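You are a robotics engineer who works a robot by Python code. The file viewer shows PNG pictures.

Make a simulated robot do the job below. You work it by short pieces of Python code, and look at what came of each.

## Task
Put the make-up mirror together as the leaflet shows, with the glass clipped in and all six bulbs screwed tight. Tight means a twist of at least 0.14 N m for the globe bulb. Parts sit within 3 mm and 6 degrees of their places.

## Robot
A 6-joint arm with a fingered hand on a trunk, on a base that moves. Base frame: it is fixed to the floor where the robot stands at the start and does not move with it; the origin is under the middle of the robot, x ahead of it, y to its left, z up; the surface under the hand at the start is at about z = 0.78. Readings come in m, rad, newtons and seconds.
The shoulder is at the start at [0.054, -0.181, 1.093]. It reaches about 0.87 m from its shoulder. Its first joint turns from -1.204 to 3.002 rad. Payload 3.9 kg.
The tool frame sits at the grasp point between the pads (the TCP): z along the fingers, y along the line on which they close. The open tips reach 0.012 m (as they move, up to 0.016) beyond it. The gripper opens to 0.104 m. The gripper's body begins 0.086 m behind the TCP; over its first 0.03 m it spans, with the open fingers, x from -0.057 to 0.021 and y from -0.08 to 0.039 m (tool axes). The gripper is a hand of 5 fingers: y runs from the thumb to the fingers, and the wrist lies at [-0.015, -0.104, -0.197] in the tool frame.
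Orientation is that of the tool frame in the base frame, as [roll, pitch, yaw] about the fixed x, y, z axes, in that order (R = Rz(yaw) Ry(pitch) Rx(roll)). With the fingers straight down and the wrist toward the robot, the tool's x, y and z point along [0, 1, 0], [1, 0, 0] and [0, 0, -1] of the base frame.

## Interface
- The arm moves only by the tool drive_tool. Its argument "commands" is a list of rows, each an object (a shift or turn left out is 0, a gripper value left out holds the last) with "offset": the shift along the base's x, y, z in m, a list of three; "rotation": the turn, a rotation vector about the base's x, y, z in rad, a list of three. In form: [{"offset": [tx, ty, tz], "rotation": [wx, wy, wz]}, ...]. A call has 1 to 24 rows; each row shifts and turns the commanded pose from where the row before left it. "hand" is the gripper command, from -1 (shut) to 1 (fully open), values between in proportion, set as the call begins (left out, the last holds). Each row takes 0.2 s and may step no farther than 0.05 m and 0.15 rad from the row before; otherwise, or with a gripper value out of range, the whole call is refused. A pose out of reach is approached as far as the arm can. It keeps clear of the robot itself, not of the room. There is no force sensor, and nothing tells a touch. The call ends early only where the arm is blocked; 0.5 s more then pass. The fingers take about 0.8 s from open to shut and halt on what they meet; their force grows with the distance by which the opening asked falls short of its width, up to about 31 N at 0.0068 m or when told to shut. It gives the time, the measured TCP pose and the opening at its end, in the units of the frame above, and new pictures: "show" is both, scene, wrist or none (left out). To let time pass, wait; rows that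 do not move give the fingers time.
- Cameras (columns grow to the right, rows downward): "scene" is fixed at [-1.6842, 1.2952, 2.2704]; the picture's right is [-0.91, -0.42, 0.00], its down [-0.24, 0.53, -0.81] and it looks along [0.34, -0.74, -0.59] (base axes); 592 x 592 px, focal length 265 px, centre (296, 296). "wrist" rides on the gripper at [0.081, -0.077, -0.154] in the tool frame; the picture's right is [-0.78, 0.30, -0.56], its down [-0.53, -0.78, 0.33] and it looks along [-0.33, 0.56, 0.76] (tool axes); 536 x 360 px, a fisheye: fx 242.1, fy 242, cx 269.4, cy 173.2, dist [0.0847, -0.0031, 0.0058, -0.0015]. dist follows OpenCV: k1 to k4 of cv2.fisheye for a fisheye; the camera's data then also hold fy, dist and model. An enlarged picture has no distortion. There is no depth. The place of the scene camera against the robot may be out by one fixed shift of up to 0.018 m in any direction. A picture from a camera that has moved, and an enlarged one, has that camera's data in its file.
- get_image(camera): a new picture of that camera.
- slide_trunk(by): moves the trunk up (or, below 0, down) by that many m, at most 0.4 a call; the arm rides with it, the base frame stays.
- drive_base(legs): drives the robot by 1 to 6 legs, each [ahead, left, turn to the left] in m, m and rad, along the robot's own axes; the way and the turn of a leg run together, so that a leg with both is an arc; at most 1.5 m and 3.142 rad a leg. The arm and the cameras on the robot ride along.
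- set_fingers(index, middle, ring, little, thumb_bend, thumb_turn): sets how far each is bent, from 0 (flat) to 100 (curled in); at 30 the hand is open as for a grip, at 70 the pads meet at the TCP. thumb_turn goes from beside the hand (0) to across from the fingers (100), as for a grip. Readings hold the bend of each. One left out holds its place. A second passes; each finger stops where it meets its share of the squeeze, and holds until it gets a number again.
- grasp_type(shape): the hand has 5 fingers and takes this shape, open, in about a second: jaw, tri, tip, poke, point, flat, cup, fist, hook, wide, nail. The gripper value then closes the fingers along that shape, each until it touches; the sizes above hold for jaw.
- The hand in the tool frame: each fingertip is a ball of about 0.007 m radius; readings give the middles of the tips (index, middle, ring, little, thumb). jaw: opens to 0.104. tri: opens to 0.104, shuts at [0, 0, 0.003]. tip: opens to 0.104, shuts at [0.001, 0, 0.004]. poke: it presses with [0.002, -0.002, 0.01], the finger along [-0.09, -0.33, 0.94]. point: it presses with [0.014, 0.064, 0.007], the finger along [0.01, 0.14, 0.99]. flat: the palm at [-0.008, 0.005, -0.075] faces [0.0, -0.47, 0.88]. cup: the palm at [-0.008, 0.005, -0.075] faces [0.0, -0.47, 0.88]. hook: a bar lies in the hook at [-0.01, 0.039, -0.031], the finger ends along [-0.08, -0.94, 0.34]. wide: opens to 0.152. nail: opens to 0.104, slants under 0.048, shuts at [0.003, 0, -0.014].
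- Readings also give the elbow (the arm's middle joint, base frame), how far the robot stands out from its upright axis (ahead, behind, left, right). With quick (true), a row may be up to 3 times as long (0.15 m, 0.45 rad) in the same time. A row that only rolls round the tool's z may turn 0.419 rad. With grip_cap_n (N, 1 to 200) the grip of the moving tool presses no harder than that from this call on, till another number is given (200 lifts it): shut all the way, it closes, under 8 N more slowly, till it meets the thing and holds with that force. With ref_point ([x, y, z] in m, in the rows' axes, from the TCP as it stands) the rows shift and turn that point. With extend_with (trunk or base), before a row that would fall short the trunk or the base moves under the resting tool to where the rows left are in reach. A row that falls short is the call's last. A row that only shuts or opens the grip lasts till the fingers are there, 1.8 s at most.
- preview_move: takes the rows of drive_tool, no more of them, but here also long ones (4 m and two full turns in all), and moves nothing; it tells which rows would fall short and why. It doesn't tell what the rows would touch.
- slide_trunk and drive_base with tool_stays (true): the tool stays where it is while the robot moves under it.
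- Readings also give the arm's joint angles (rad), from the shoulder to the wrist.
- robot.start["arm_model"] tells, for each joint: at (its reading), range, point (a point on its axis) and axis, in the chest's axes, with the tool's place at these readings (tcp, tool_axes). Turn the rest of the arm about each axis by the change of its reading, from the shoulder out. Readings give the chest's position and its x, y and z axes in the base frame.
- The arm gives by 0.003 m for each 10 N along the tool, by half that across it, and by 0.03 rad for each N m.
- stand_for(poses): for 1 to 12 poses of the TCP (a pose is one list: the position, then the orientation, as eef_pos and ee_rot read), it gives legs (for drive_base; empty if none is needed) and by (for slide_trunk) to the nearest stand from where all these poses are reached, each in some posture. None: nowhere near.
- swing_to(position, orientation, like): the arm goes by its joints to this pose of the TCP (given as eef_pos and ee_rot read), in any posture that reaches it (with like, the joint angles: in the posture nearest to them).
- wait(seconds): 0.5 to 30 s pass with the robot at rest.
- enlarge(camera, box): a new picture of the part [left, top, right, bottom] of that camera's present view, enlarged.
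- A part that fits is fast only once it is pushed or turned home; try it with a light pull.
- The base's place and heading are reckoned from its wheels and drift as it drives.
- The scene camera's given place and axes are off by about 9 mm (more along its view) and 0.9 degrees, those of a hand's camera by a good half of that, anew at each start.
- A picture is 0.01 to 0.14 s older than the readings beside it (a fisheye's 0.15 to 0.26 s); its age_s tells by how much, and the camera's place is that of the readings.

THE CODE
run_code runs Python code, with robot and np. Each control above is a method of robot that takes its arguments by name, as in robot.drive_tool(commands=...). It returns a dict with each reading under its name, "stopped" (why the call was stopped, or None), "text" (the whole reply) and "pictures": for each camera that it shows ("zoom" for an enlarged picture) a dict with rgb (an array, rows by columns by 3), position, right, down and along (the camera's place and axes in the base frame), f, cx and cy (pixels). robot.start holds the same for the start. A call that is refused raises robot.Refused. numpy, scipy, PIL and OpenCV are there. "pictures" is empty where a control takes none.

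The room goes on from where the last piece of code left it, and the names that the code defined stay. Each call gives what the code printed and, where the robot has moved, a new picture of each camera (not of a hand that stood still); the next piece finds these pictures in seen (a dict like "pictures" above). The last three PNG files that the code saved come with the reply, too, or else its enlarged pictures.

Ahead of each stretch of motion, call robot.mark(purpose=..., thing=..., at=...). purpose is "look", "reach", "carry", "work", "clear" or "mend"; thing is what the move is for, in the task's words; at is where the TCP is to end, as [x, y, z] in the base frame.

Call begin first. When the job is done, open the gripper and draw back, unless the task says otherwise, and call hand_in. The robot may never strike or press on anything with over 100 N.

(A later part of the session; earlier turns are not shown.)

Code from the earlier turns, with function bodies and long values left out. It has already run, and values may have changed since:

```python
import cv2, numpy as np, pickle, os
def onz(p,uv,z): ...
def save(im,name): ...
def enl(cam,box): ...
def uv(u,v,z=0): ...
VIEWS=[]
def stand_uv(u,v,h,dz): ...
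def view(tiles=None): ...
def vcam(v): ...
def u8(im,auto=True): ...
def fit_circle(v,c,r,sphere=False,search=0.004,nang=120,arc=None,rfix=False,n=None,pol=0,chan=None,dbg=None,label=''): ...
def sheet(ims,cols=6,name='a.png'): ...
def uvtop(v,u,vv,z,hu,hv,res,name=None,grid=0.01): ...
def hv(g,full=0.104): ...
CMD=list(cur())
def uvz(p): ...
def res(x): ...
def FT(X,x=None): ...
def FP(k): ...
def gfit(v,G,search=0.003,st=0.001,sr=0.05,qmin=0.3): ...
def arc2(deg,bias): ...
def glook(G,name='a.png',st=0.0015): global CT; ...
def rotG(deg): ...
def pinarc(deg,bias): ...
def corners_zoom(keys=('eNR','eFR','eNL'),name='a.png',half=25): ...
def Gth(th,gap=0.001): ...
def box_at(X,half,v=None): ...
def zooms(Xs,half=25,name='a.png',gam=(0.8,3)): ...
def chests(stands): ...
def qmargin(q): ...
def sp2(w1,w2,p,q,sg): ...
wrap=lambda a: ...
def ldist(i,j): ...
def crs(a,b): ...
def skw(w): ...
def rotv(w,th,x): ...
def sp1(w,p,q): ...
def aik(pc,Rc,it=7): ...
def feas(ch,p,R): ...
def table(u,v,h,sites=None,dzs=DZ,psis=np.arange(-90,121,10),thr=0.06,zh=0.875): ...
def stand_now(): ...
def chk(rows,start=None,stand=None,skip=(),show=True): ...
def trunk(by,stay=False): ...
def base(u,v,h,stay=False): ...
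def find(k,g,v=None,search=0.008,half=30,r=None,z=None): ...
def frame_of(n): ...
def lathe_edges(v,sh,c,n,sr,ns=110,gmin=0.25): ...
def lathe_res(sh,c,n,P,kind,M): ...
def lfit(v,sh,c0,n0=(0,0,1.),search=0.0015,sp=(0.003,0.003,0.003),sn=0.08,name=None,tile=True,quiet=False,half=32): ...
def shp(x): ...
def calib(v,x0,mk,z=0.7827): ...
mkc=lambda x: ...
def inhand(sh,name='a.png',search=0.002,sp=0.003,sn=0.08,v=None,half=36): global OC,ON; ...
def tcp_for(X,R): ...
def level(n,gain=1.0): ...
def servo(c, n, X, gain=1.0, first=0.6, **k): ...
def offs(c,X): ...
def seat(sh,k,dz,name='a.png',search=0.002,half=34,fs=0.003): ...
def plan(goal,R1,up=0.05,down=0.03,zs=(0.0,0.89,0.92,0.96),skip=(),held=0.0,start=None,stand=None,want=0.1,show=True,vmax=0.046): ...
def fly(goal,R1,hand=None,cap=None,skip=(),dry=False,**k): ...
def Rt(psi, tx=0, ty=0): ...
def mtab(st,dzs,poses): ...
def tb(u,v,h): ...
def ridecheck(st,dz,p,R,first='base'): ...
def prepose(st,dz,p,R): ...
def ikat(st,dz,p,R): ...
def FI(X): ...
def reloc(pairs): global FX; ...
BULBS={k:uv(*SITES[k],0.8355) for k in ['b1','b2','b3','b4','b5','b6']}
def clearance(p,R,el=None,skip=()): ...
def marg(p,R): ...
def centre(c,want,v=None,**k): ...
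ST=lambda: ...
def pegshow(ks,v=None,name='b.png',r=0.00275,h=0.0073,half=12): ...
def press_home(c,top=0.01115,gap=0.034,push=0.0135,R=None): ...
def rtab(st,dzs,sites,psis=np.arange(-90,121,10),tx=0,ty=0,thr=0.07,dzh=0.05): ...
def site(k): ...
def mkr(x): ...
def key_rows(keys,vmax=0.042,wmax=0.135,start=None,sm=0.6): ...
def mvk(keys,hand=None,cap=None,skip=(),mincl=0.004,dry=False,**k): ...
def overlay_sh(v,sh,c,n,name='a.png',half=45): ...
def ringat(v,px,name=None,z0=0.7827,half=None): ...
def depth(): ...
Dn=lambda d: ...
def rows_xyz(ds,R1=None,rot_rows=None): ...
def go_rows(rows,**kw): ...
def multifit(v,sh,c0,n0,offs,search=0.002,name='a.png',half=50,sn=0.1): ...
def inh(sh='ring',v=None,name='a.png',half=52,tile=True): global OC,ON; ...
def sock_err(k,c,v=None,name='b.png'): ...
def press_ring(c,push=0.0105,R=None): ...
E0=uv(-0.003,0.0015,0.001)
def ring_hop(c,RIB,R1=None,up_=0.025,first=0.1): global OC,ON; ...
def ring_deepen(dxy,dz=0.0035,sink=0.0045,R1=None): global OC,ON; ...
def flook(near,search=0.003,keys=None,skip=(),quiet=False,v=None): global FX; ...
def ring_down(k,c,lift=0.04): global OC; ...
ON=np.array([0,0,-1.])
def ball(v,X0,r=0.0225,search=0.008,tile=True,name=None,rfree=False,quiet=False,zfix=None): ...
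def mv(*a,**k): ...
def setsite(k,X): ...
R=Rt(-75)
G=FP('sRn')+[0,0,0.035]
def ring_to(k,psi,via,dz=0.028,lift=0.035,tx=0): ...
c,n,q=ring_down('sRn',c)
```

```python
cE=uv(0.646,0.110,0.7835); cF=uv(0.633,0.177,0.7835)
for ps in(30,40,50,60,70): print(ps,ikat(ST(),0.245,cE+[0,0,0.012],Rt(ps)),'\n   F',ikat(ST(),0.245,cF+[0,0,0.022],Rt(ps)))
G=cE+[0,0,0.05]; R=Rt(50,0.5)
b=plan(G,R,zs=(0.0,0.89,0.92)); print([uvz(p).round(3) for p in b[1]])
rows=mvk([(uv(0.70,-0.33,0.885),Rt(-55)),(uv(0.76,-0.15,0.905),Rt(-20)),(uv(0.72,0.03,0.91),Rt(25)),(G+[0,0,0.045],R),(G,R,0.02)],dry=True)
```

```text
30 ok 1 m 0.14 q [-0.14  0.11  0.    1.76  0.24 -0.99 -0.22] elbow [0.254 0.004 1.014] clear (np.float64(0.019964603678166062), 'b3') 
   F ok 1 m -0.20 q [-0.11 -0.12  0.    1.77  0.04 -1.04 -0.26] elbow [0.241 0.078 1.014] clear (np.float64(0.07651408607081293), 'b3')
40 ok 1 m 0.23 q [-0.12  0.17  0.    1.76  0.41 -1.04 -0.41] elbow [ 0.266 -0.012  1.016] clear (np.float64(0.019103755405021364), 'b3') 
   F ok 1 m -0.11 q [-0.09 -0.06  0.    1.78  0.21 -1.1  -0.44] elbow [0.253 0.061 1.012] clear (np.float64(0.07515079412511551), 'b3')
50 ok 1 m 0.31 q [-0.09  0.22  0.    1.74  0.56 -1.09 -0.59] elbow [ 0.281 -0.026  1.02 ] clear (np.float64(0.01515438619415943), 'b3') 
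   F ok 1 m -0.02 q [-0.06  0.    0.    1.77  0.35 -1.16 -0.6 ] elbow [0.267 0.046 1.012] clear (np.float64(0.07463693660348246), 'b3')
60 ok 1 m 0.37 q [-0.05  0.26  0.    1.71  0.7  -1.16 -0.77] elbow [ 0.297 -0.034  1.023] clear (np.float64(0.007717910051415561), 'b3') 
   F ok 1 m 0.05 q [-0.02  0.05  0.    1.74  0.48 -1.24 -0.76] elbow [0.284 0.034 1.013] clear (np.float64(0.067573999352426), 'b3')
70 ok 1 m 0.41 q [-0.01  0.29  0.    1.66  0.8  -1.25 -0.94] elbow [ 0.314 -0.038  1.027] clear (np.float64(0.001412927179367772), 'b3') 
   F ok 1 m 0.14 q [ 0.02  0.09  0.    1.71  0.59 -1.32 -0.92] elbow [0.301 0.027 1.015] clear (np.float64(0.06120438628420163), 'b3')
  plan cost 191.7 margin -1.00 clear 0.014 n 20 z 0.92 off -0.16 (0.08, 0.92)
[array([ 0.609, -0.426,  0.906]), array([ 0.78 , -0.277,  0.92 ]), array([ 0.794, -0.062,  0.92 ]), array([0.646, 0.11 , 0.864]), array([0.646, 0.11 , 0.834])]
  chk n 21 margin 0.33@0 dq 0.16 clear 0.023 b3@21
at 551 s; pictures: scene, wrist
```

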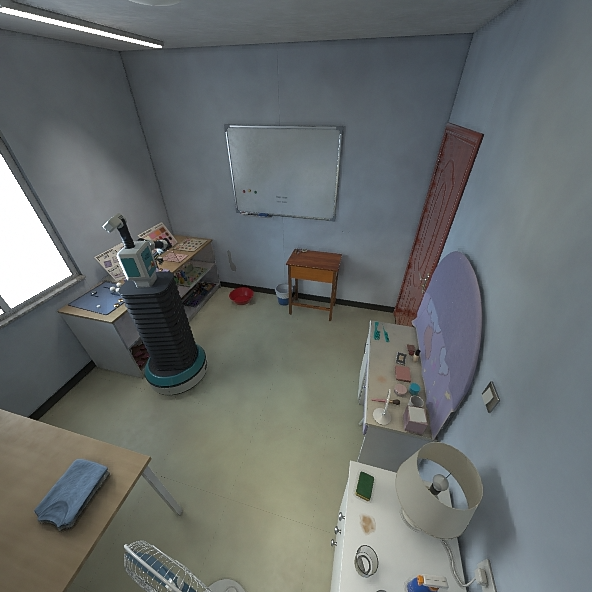

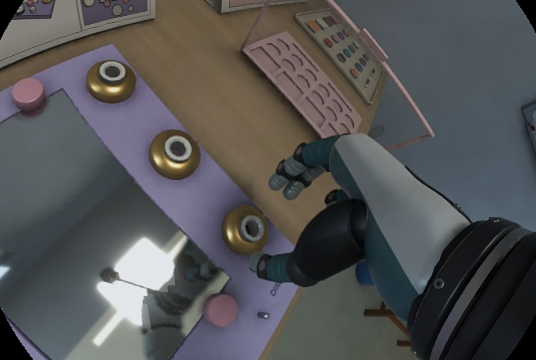

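```python
robot.mark(purpose='reach',thing='collar',at=[float(x) for x in cE+[0,0,0.012]])
G=cE+E0+[0,0,0.04]
mvk([(uv(0.70,-0.33,0.885),Rt(-55)),(uv(0.76,-0.15,0.905),Rt(-20)),(uv(0.72,0.03,0.91),Rt(25)),(G+[0,0,0.055],R),(G,R,0.02)],hand=hv(0.055),cap=10)
v=view(); save(u8(v['cam']['rgb'].astype(float)**0.7*5.5),'a.png')
uvtop(v,0.66,0.13,0.7966,0.12,0.13,0.0004,name='b.png')
```

```text
chk n 21 margin 0.33@0 dq 0.16 clear 0.023 b3@21
  t 555.9 tcp [0.6428 0.1144 0.8252] gap 0.0544  defl uvz mm [-0.2  2.9  0.7] rot [-0.001  -0.0057 -0.0069]
at 556 s; pictures: scene, wrist, a.png, b.png
```

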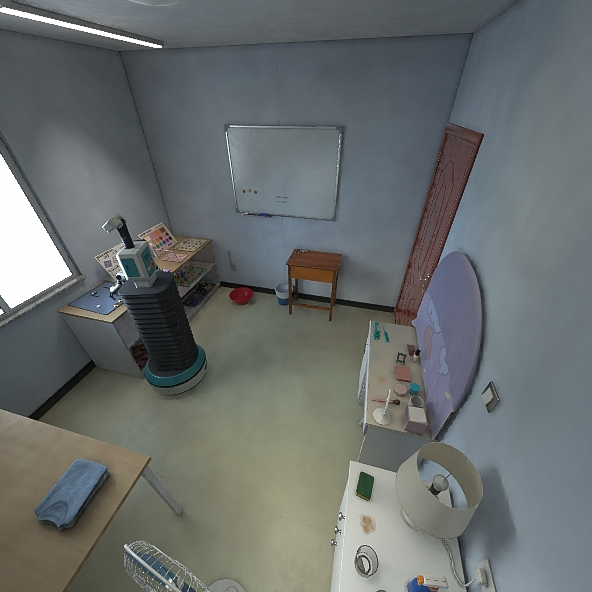

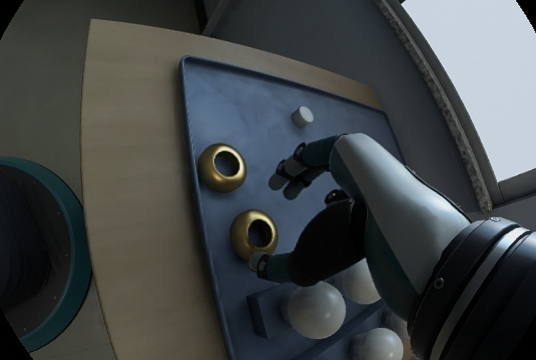

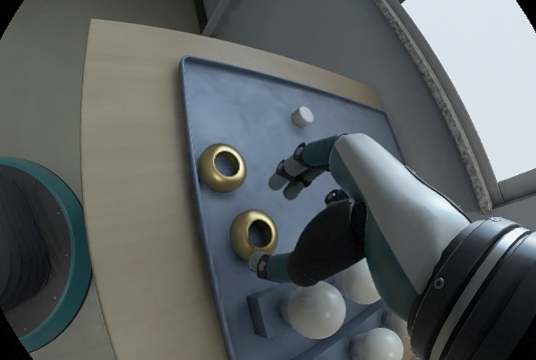

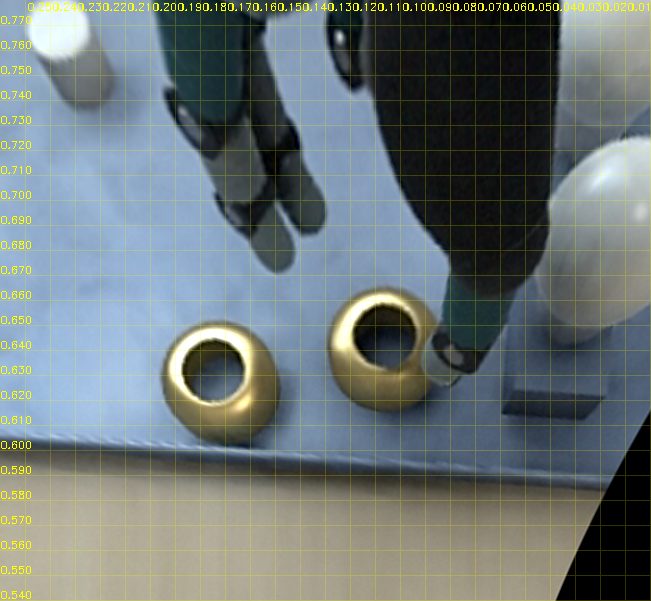

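```python
cE=ringat(v,(259,232),name='a.png'); cF=ringat(v,(226,162),name='b.png')
X,q=ball(v,FT(BULBS['b3'])); print((uvz(X-FT(BULBS['b3']))*1000).round(1))
cS=onz(vcam(v),(304,115),0.8007); print('knob',uvz(cS))
z=enl('wrist',[270,270,350,350]); save(u8(z['rgb'].astype(float)**0.6*10),'c.png')
```

```text
fit bottom [0.6455 0.1061 0.7838] tilt uv deg [ 0.1 -0.1] q 0.81
  fit bottom [0.6316 0.1744 0.7836] tilt uv deg [0.1 0.1] q 0.88
  ball [0.6502 0.0354 0.8347] r 0.0225 q 0.89 rms 0.06
[2.4 2.5 0.5]
knob [0.7573 0.2322 0.8007]
at 556 s; pictures: a.png, b.png, c.png
```

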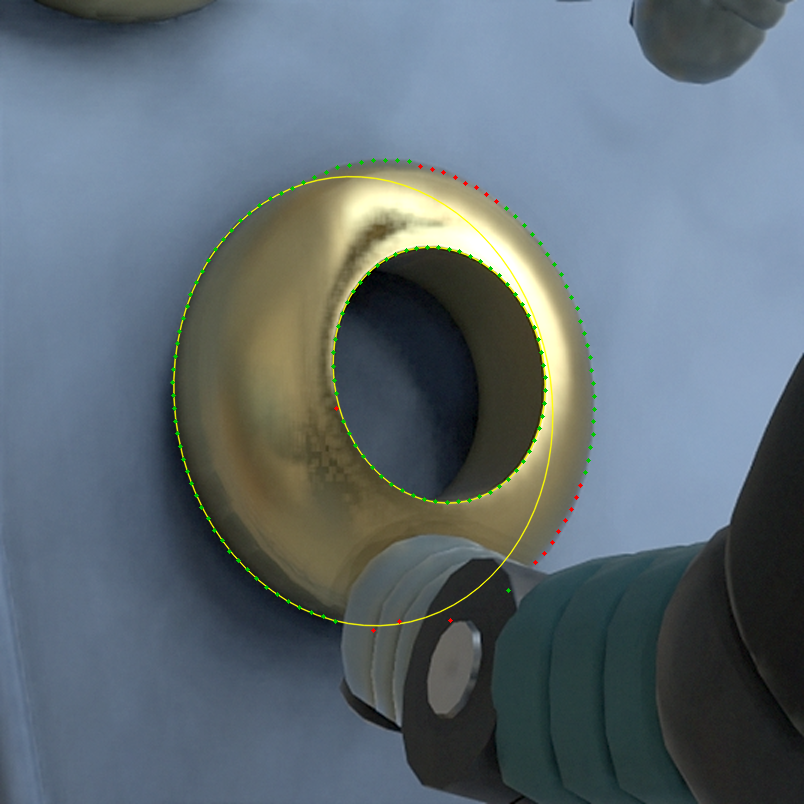

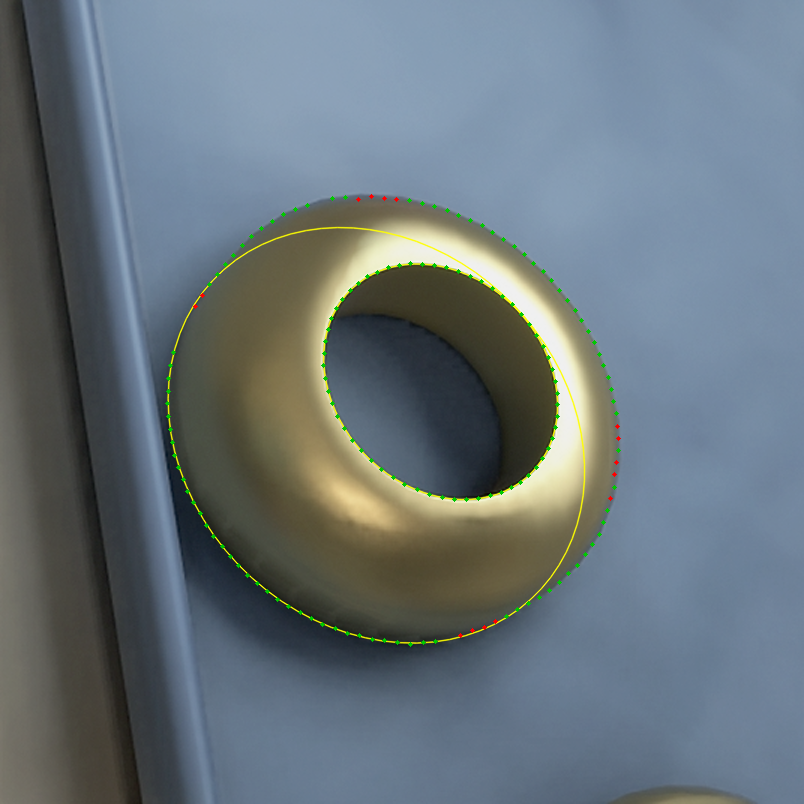

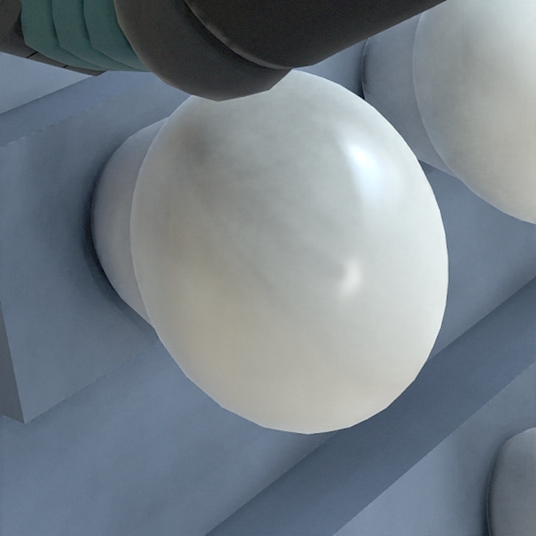

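```python
BULBS['b3']=FI(X); setsite('sil',cS); setsite('rF',cF); setsite('rE',cE)
RIB=cF+[0,0,0.0139]
robot.mark(purpose='reach',thing='collar',at=[float(x) for x in cE+[0,0,0.012]])
c,q=ring_hop(cE,RIB,R1=Rt(78,0.5),up_=0.027)
v=VIEWS[-1]; v['tiles'].append(enl('wrist',box_at(cF+[0,0,0.01],55,v))); cF2,n2,q2=lfit(v,'ring',cF,search=0.002,sn=0.005,sp=(.002,.002,.001),name='a.png',half=55)
```

```text
chk n 6 margin 0.34@0 dq 0.02 clear 0.013 b3@6
  t 557.4 tcp [0.6442 0.1055 0.7967] gap 0.0545  defl uvz mm [1.2 1.7 1.6] rot [-0.001  -0.0057 -0.0069]
  fit bottom [0.6421 0.1035 0.7833] tilt uv deg [-0.1 -0.3] q 0.76
  in tool [-0.1 -2.3 12.8] [-0.005  0.007 -1.   ] pads at [ 9.1  9.4 10. ] gap 0.0407
  chk n 8 margin 0.21@8 dq 0.08 clear 0.013 b3@2
  t 561.2 tcp [0.6333 0.1759 0.812 ] gap 0.0399  defl uvz mm [ 0.8  1.2 -0.3] rot [ 0.0101 -0.0001 -0.0017]
  fit bottom [0.6324 0.1732 0.7987] tilt uv deg [-0.1 -0.6] q 0.74
  in tool [ 0.  -2.5 13.1] [ 0.001  0.004 -1.   ] pads at [ 9.3  9.5 10.3] gap 0.0399
  to rib [ 0.7 -1.2  1.2]
  fit bottom [0.6287 0.1722 0.7883] tilt uv deg [-0.9  4.6] q 0.24
at 561 s; pictures: scene, wrist, b.png, a.png
```

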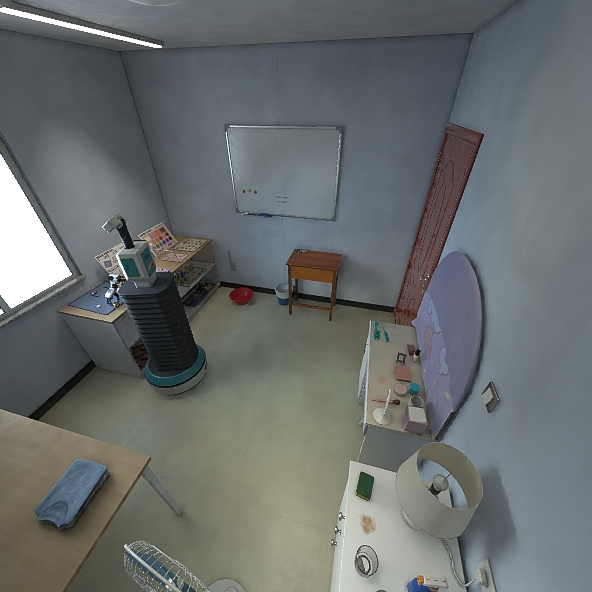

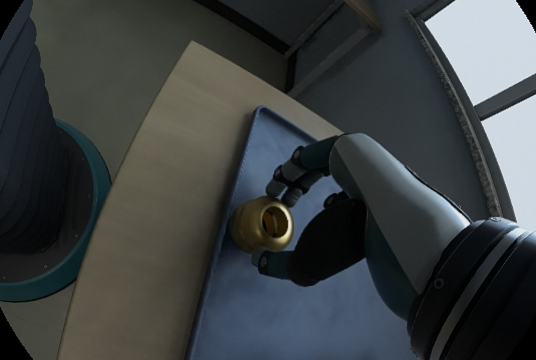

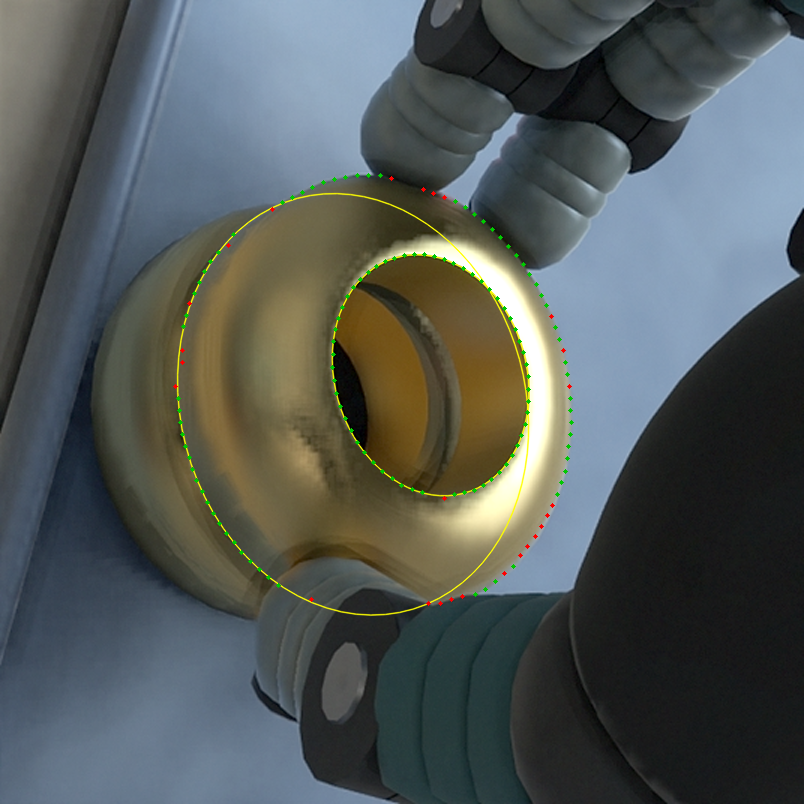

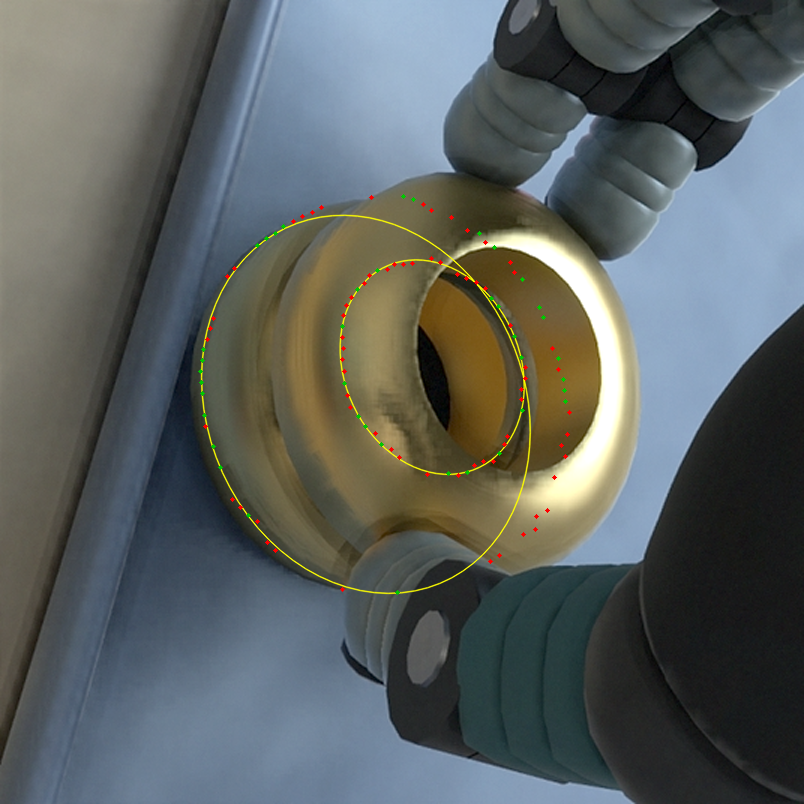

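```python
c,n,q=ring_deepen(uv(-0.0015,0.0005,0),dz=0.002,sink=0.007,R1=Rt(78,1.0))
for ps in(60,70,80,90,100): print(ps,ikat(ST(),0.245,FP('sLn')+[0,0,-0.004],Rt(ps)),marg(FP('sLn')+[0,0,0.06],Rt(ps)))
```

```text
chk n 1 margin 0.21@1 dq 0.00 clear 0.056 b3@1
  t 561.9 tcp [0.6328 0.1767 0.8114] gap 0.0397  defl uvz mm [1.8 1.5 1.1] rot [ 0.0096 -0.0021 -0.0016]
  chk n 3 margin 0.21@0 dq 0.01 clear 0.052 b3@3
  t 563.0 tcp [0.6308 0.1773 0.8032] gap 0.0516  defl uvz mm [-0.2  2.2 -0.1] rot [ 0.004  -0.0009 -0.0036]
  chk n 2 margin 0.21@0 dq 0.01 clear 0.052 b3@0
  t 563.9 tcp [0.6309 0.1772 0.804 ] gap 0.0409  defl uvz mm [-0.1  2.1 -1.3] rot [ 0.005  -0.0011 -0.0026]
  fit bottom [0.6305 0.1745 0.7983] tilt uv deg [ 1.6 -0.3] q 0.76
  in tool [ 0.3 -1.   5.7] [-0.027  0.022 -0.999] pads at [1.8 2.2 2.7] gap 0.0409
60 ok 1 m 0.34 q [-0.38  1.11  0.    1.34  1.93 -0.84 -1.38] elbow [ 0.326 -0.247  1.197] clear (np.float64(0.08296863840114381), 'b6') -0.08
70 ok 1 m 0.39 q [-0.26  1.06  0.    1.26  1.87 -1.03 -1.53] elbow [ 0.336 -0.235  1.18 ] clear (np.float64(0.08174752492069791), 'b6') 0.06
80 ok 1 m 0.44 q [-0.14  1.01  0.    1.17  1.78 -1.22 -1.68] elbow [ 0.35  -0.221  1.165] clear (np.float64(0.08244735304553989), 'b6') 0.17
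90 ok 1 m 0.44 q [-0.03  0.96  0.    1.09  1.68 -1.39 -1.82] elbow [ 0.366 -0.206  1.153] clear (np.float64(0.08161899168647312), 'b6') 0.26
100 ok 1 m 0.39 q [ 0.09  0.91  0.    1.    1.56 -1.54 -1.97] elbow [ 0.384 -0.189  1.143] clear (np.float64(0.08205400466694755), 'b6') 0.34
at 564 s; pictures: scene, wrist, a.png
```

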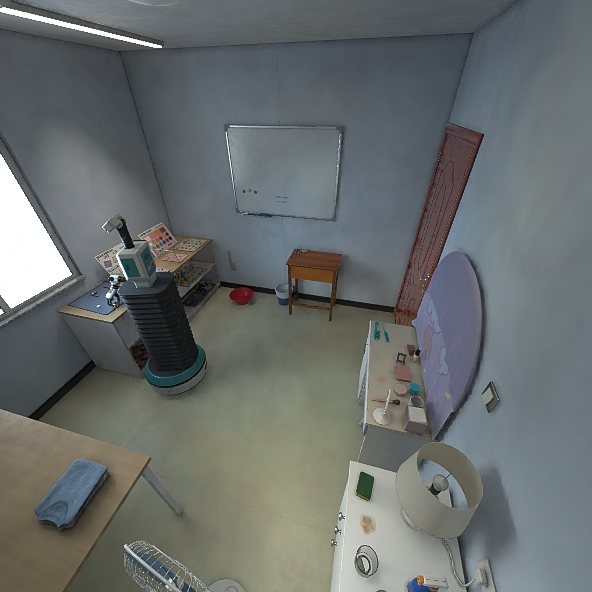

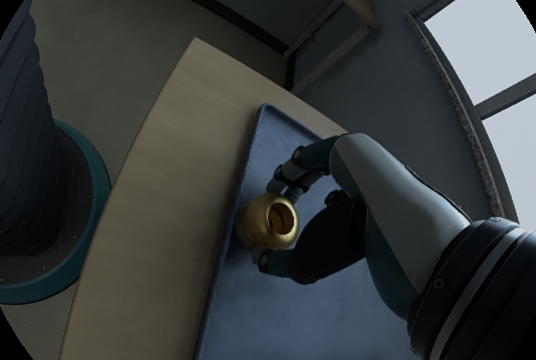

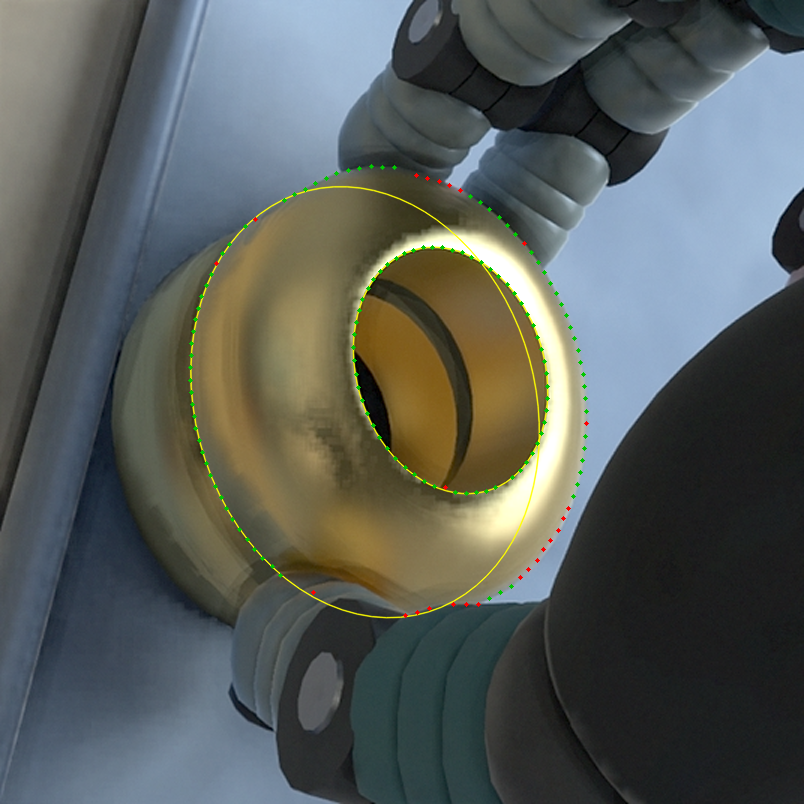

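```python
via=[(uv(0.628,0.12,0.885),Rt(82)),(uv(0.622,-0.10,0.885),Rt(90))]
R=Rt(92); G=FP('sLn')+[0,0,0.035]
mvk([(CMD[0]+[0,0,0.035],CMD[1],0.016)]+via+[(G+[0,0,0.006],R),(G,R,0.01)],vmax=0.038,dry=True,mincl=0.012)
c,n,q=ring_to('sLn',92,via=via)
```

```text
chk n 15 margin 0.21@0 dq 0.15 clear 0.014 b6@10
  chk n 15 margin 0.21@0 dq 0.15 clear 0.014 b6@10
  t 567.4 tcp [ 0.6158 -0.1971  0.8555] gap 0.0403  defl uvz mm [ 0.5  1.  -0.6] rot [ 0.0077  0.0039 -0.0033]
frame ['sLf', 'sLm', 'k1', 'oFLoNL', 'oNLoNR'] rms 0.56 shift uvz mm [-19.3 -26.4  -0.1] rot deg [-0.09  0.   -1.97]
  fit bottom [ 0.6159 -0.1977  0.8487] tilt uv deg [-0.3 -0.7] q 0.71
  in tool [ 0.7 -1.2  6.7] [-0.02   0.019 -1.   ] pads at [2.8 3.  3. ] gap 0.0403
  socket fit (array([0.0002, 0.0003, 0.    ]), np.float64(0.5083333333333333)) [-3.1  1.1 27.9]
  chk n 3 margin 0.35@0 dq 0.06 clear 0.085 b6@3
  t 568.5 tcp [ 0.6203 -0.1985  0.8298] gap 0.0411  defl uvz mm [ 1.9  0.5 -1.4] rot [ 0.0021  0.0044 -0.0027]
frame ['sLm', 'k1', 'oNLoNR'] rms 0.24 shift uvz mm [-18.8 -26.8  -0.1] rot deg [ 0.05 -0.04 -1.84]
  fit bottom [ 0.6196 -0.2004  0.8248] tilt uv deg [0.7 0.8] q 0.77
  in tool [ 1.1 -1.6  6.1] [-0.031  0.026 -0.999] pads at [2.4 2.7 2.3] gap 0.0411
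  err to socket [ 0.38 -0.94  3.79]
at 569 s; pictures: scene, wrist, a.png, b.png
```

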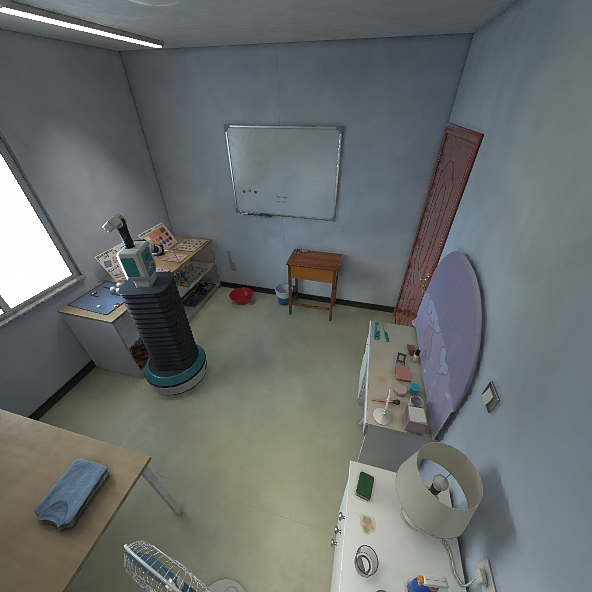

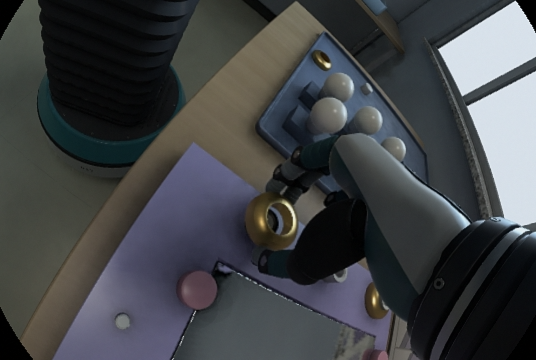

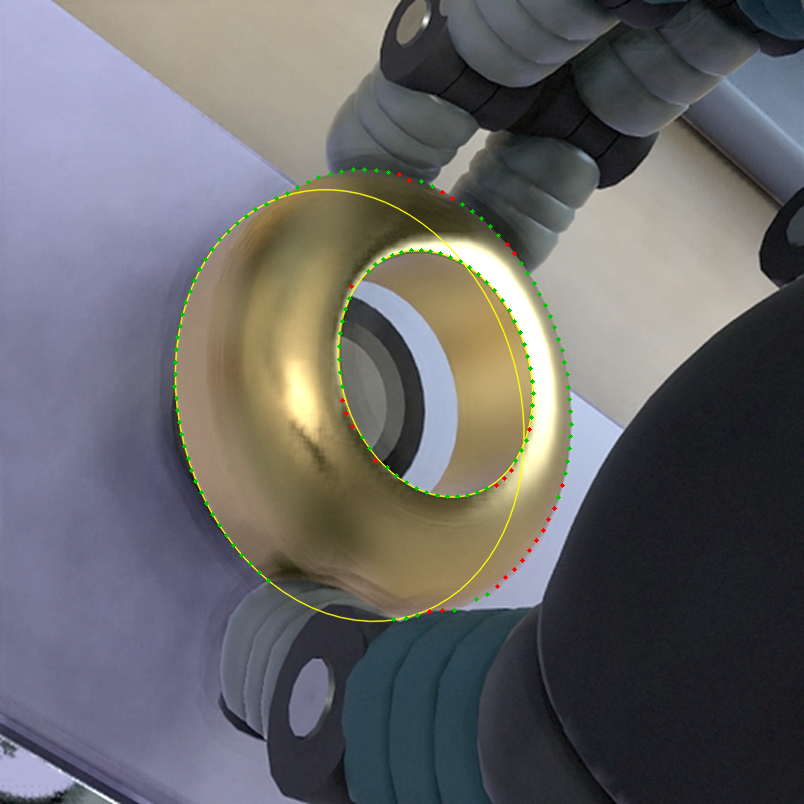

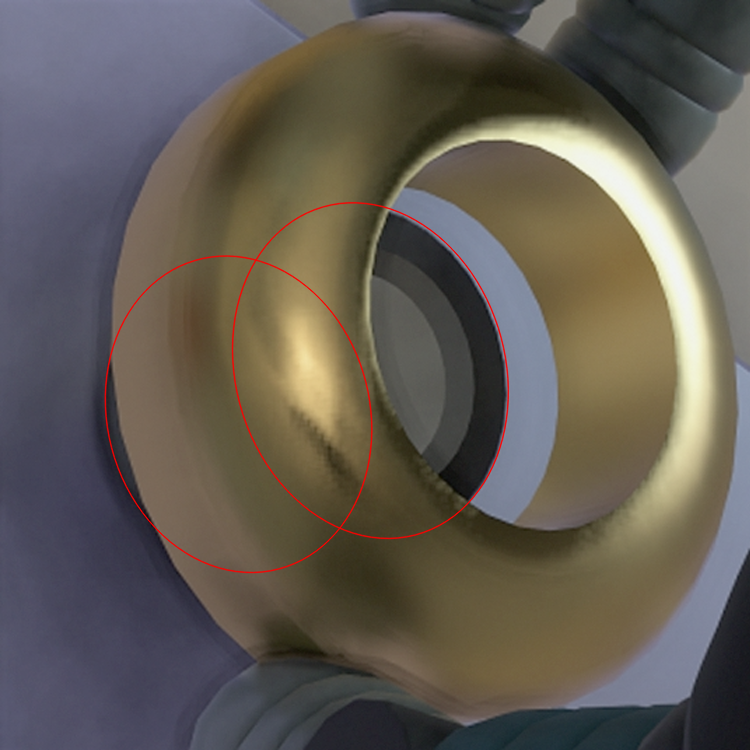

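```python
zooms([FP('k1')],half=16,name='b.png')
c,n,q=ring_down('sLn',c)
```

```text
chk n 5 margin 0.44@5 dq 0.02 clear 0.081 b6@5
  t 570.0 tcp [ 0.6189 -0.1986  0.8174] gap 0.0405  defl uvz mm [ 0.9 -0.5  0.6] rot [-0.0007  0.0013 -0.0018]
  fit bottom [ 0.617  -0.201   0.8101] tilt uv deg [0.2 0.6] q 0.65
  in tool [ 1.4 -1.2  6.1] [-0.022  0.021 -1.   ] pads at [2.3 2.5 2.8] gap 0.0405
  above the frame 6.8 mm
  chk n 2 margin 0.36@2 dq 0.10 clear 0.081 b6@0
  t 572.2 tcp [ 0.6199 -0.197   0.8569] gap 0.0545  defl uvz mm [1.9 1.1 0.1] rot [ 0.0012  0.0014 -0.0018]
frame ['sLf', 'sLn', 'k1', 'oFLoNL', 'oNLoNR'] rms 0.58 shift uvz mm [-19.8 -25.    1.3] rot deg [-0.02 -0.05 -1.9 ]
  fit bottom [ 0.6174 -0.197   0.8052] tilt uv deg [ 0.3 -0.4] q 0.72
  seat: du -0.95 dv 0.67 dz 0.61 mm, tilt 0.6 deg
at 572 s; pictures: scene, wrist, b.png, a.png
```

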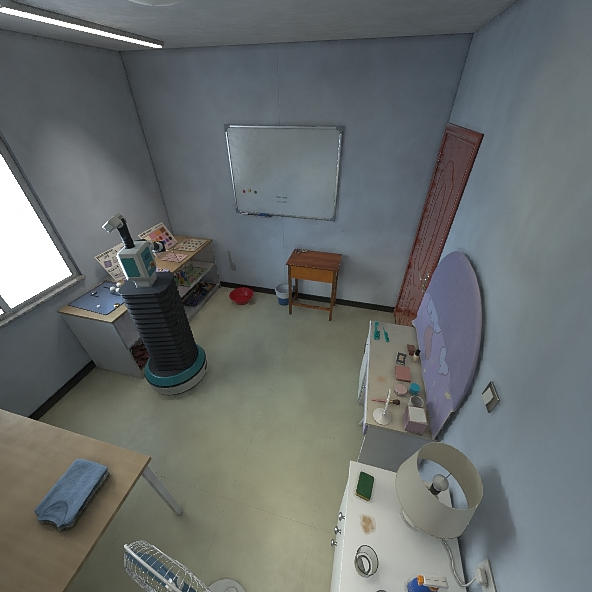

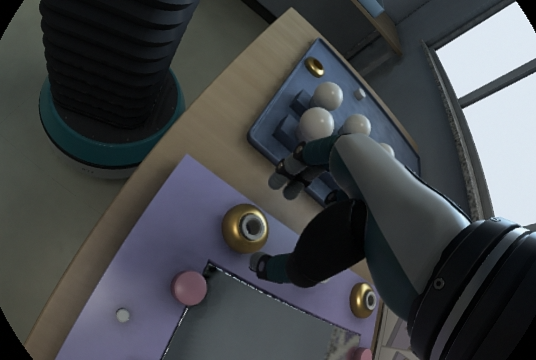

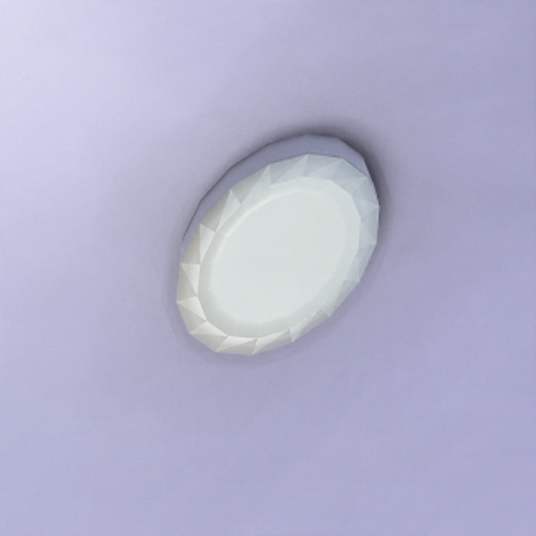

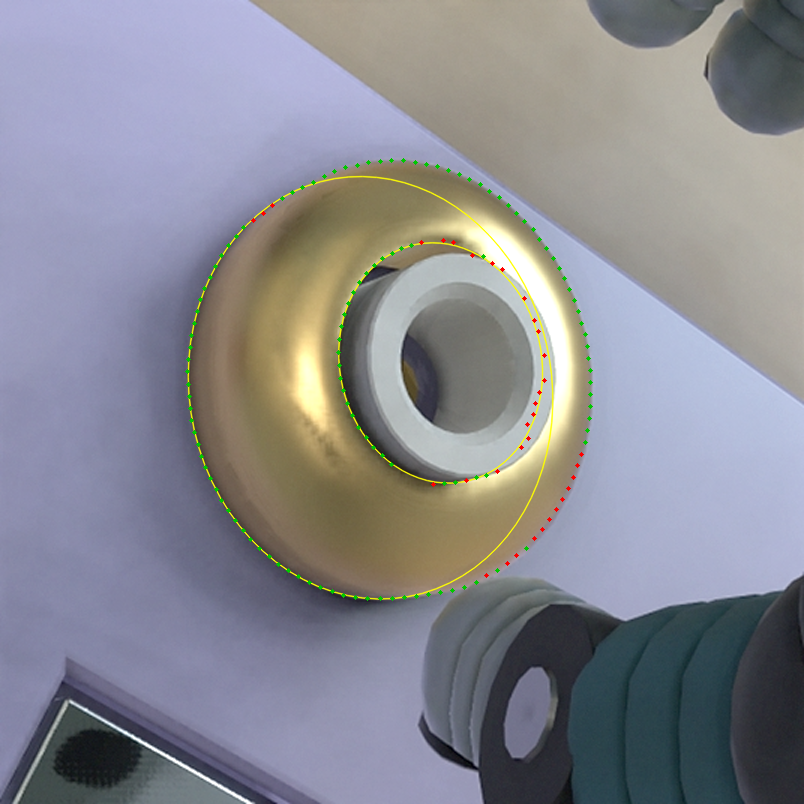

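```python
idx=[i for i in range(224,len(VIEWS)) if abs(uvz(np.array(VIEWS[i]['r']['eef_pos']))[0]-0.9)<0.03]; print([(i,VIEWS[i]['r']['time']) for i in idx])
ims=[uvtop(VIEWS[i],0.94,0.085,0.7965,0.07,0.045,0.00025) for i in (idx[0],idx[2],idx[-1])]
print(type(ims[0])); sheet([np.array(i) for i in ims],cols=3,name='a.png')
rtab(ST(),[0.08,0.10,0.12,0.14,0.155],['rF','lrib','sLm','blk','sil'])
```

```text
[(224, 510.9), (225, 512.7), (226, 515.0), (227, 517.7), (228, 518.8), (229, 521.2), (236, 537.5), (237, 540.3), (238, 541.8)]
<class 'numpy.ndarray'>
base [ 0.192  0.211 18.306] tx 0 ty 0  psi from -90
     dz 0.08                dz 0.10                dz 0.12                dz 0.14                dz 0.15               
rF   .........|........#... .........|.....####... .........|.....####... .........|.....#####.. .........|......####..
lrib ...######0######...... ....#####0######...... ....#####0#####....... .....####0####........ ......###0####........
sLm  ..#......|........##.. .##......|.......###.. .###.....|......####.. #####....|.....#####.. ######...|.....#####..
blk  ......###0###......... ........#0#........... .........|............ .........|............ .........|............
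sil  .........|....#....... .........|....##..##.. .........|....#######. .........|....######## .........|....########
at 572 s; pictures: a.png
```

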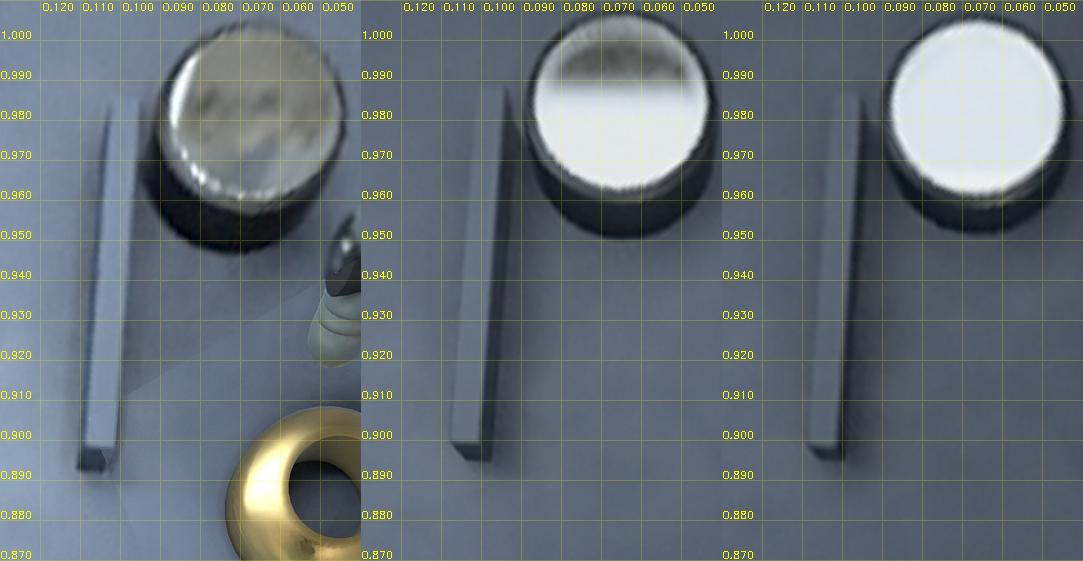

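```python
LRIB=uv(0.9165,0.1033,0.7965)
for dz in(0.10,0.11):
  print(dz)
  for ps in(70,80,90): print(' F',ps,ikat(ST(),dz,cF+[0,0,0.012],Rt(ps)),ikat(ST(),dz,cF+[0,0,0.045],Rt(ps))[:12])
  for ps in(-85,-75,-65,85,95): print(' sLm',ps,ikat(ST(),dz,FP('sLm'),Rt(ps)),ikat(ST(),dz,FP('sLm')+[0,0,0.05],Rt(ps))[:12])
  print(' lrib',ikat(ST(),dz,LRIB,Rt(-4.5))); print(' blk',ikat(ST(),dz,uv(0.982,0.066,0.795),Rt(0)))
G=cF+E0+[0,0,0.04]; R=Rt(80,0.5)
p,Rp=prepose(ST(),0.10,G,R); print(uvz(p))
rows=mvk([(uv(0.622,-0.13,0.90),Rt(92)),(uv(0.626,0.06,0.95),Rt(86)),(p,Rp)],dry=True)
```

```text
0.1
 F 70 ok 1 m 0.29 q [ 0.09  0.16  0.    2.14  0.64 -1.67 -0.64] elbow [0.327 0.011 0.87 ] clear (np.float64(0.05104128132613877), 'b3') ok 1 m 0.26 
 F 80 ok 1 m 0.28 q [ 0.13  0.2   0.    2.1   0.76 -1.72 -0.76] elbow [0.344 0.002 0.875] clear (np.float64(0.0457872698887993), 'b3') ok 1 m 0.21 
 F 90 ok 1 m 0.21 q [ 0.18  0.22  0.    2.05  0.86 -1.8  -0.89] elbow [0.361 0.    0.879] clear (np.float64(0.04267802067719794), 'b3') ok 1 m 0.15 
 sLm -85 ok 1 m 0.12 q [ 0.15  0.74  0.    1.68  0.1  -1.88  1.72] elbow [ 0.391 -0.148  0.955] clear (np.float64(0.07209110897729937), 'b5') ok 1 m 0.01 
 sLm -75 ok 1 m 0.23 q [ 0.05  0.81  0.    1.76  0.17 -1.78  1.66] elbow [ 0.374 -0.172  0.969] clear (np.float64(0.07390495651877863), 'b5') ok 1 m 0.14 
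 sLm -65 ok 1 m 0.37 q [-0.07  0.92  0.    1.82  0.26 -1.64  1.62] elbow [ 0.359 -0.2    0.993] clear (np.float64(0.07774500321406641), 'b5') ok 1 m 0.30 
 sLm 85 ok 1 m 0.32 q [ 0.26  1.13  0.    1.17  1.74 -1.56 -1.52] elbow [ 0.421 -0.219  1.065] clear (np.float64(0.07911063144264673), 'b5') ok 1 m 0.19 
 sLm 95 ok 1 m 0.26 q [ 0.41  1.05  0.    1.07  1.6  -1.75 -1.68] elbow [ 0.443 -0.197  1.051] clear (np.float64(0.07942714177856207), 'b5') ok 1 m 0.24 
 lrib ok 1 m 0.43 q [ 0.74  0.13  0.    1.06 -0.12 -1.13  0.37] elbow [0.504 0.081 0.959] clear (np.float64(0.0649139670567968), 'b3')
 blk ok 1 m 0.00 q [ 1.12  0.2   0.    0.35 -0.   -0.78  0.18] elbow [0.576 0.078 1.062] clear (np.float64(0.052081530067747864), 'sill')
0.11
 F 70 ok 1 m 0.27 q [ 0.08  0.15  0.    2.11  0.63 -1.64 -0.66] elbow [0.323 0.012 0.88 ] clear (np.float64(0.05104128132613877), 'b3') ok 1 m 0.28 
 F 80 ok 1 m 0.31 q [ 0.12  0.19  0.    2.07  0.75 -1.7  -0.79] elbow [0.34  0.004 0.885] clear (np.float64(0.0457872698887993), 'b3') ok 1 m 0.23 
 F 90 ok 1 m 0.23 q [ 0.17  0.21  0.    2.01  0.84 -1.78 -0.92] elbow [0.357 0.003 0.889] clear (np.float64(0.04267802067719794), 'b3') ok 1 m 0.17 
 sLm -85 ok 1 m 0.15 q [ 0.15  0.71  0.    1.64  0.07 -1.86  1.71] elbow [ 0.389 -0.141  0.96 ] clear (np.float64(0.07209110897729937), 'b5') ok 1 m 0.03 
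 sLm -75 ok 1 m 0.25 q [ 0.05  0.78  0.    1.72  0.14 -1.75  1.64] elbow [ 0.372 -0.164  0.971] clear (np.float64(0.07390495651877863), 'b5') ok 1 m 0.15 
 sLm -65 ok 1 m 0.38 q [-0.05  0.87  0.    1.79  0.22 -1.63  1.59] elbow [ 0.357 -0.19   0.991] clear (np.float64(0.07774500321406641), 'b5') ok 1 m 0.32 
 sLm 85 ok 1 m 0.35 q [ 0.28  1.1   0.    1.14  1.7  -1.57 -1.54] elbow [ 0.423 -0.212  1.066] clear (np.float64(0.07911063144264673), 'b5') ok 1 m 0.23 
 sLm 95 ok 1 m 0.25 q [ 0.43  1.01  0.    1.03  1.55 -1.75 -1.71] elbow [ 0.447 -0.19   1.056] clear (np.float64(0.07942714177856207), 'b5') ok 1 m 0.24 
 lrib ok 1 m 0.40 q [ 0.74  0.12  0.    1.01 -0.13 -1.09  0.37] elbow [0.502 0.081 0.971] clear (np.float64(0.06951544095714715), 'b1')
 blk ok 0 m -0.10 q [ 1.17  0.2   0.    0.18 -0.02 -0.67  0.18] elbow [0.581 0.081 1.093] clear (np.float64(0.052081530067747864), 'sill')
  trunk-way margins [0.23, 0.23, 0.23, 0.23, 0.23, 0.23] clear (np.float64(0.061334474186246817), 'b3')
[0.6286 0.1759 0.9696]
  chk n 11 margin 0.23@11 dq 0.20 clear 0.043 b6@4
at 572 s; pictures: scene, wrist
```

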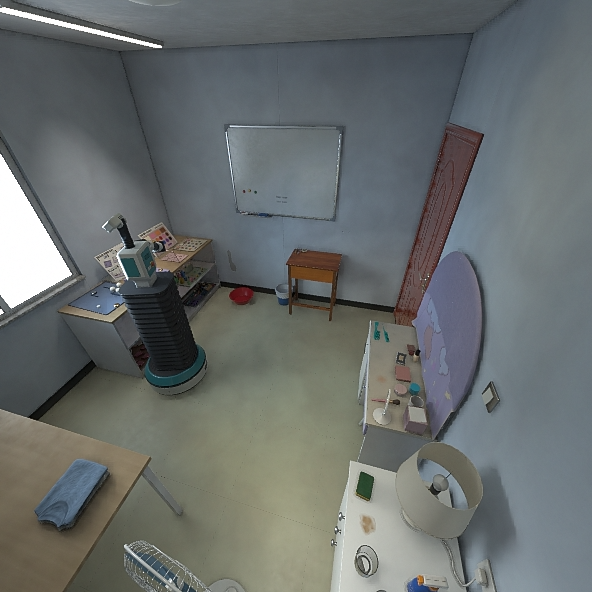

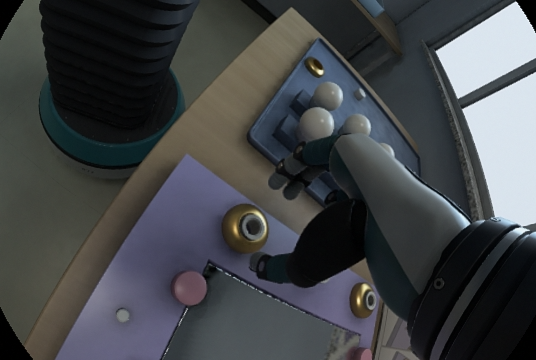

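```python
G=cF+E0+[0,0,0.035]; R=Rt(76,0.5)
p,Rp=prepose(ST(),0.13,G,R)
# check the later hop from that stand
st=stand_uv(*ST(),0.13); d=(LRIB-cF)*[1,1,0]
for a in np.linspace(0,1,8): print(ikat(ST(),0.13,cF+d*a+[0,0,0.04],Rt(76-80.5*a)))
robot.mark(purpose='reach',thing='collar',at=[float(x) for x in cF+[0,0,0.012]])
mvk([(uv(0.622,-0.13,0.90),Rt(92)),(uv(0.626,0.06,0.93),Rt(84)),(p,Rp)],hand=hv(0.055),cap=10)
trunk(0.13-stand_now()[3])
v=view(); cF,n,q=lfit(v,'ring',cF,search=0.004,sn=0.01,sp=(0.004,0.004,0.0015),name='a.png',half=55)
```

```text
trunk-way margins [0.29, 0.29, 0.29, 0.29, 0.3, 0.31] clear (np.float64(0.060269909956862454), 'b3')
ok 1 m 0.31 q [ 0.11  0.18  0.    2.08  0.71 -1.69 -0.73] elbow [0.335 0.007 0.905] clear (np.float64(0.061170199636138504), 'b3')
ok 1 m 0.38 q [ 0.16  0.2   0.    2.    0.64 -1.59 -0.59] elbow [0.353 0.006 0.909] clear (np.float64(0.05154113271155982), 'b3')
ok 1 m 0.41 q [ 0.22  0.2   0.    1.9   0.54 -1.51 -0.46] elbow [0.371 0.012 0.914] clear (np.float64(0.052848586803609286), 'b3')
ok 1 m 0.43 q [ 0.29  0.19  0.    1.79  0.42 -1.43 -0.32] elbow [0.392 0.022 0.921] clear (np.float64(0.052413327929313656), 'b2')
ok 1 m 0.45 q [ 0.38  0.17  0.    1.65  0.29 -1.36 -0.18] elbow [0.414 0.036 0.93 ] clear (np.float64(0.05575575969977447), 'b2')
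ok 1 m 0.47 q [ 0.47  0.15  0.    1.48  0.16 -1.28 -0.02] elbow [0.44  0.051 0.944] clear (np.float64(0.052765649011700014), 'b1')
ok 1 m 0.50 q [ 0.59  0.13  0.    1.27  0.02 -1.19  0.16] elbow [0.469 0.066 0.965] clear (np.float64(0.06134155487235007), 'b1')
ok 1 m 0.39 q [ 0.74  0.12  0.    0.99 -0.13 -1.09  0.37] elbow [0.502 0.082 0.997] clear (np.float64(0.08057883915787739), 'b1')
  chk n 11 margin 0.24@3 dq 0.20 clear 0.038 b6@4
  t 574.9 tcp [0.6304 0.1767 0.9346] gap 0.0544  defl uvz mm [1.7 0.8 0. ] rot [0.0081 0.     0.0003]
  trunk 0.13 tcp [0.6294 0.1768 0.8194] None
  fit bottom [0.63   0.1739 0.7828] tilt uv deg [0.2 0. ] q 0.79
at 577 s; pictures: scene, wrist, a.png
```

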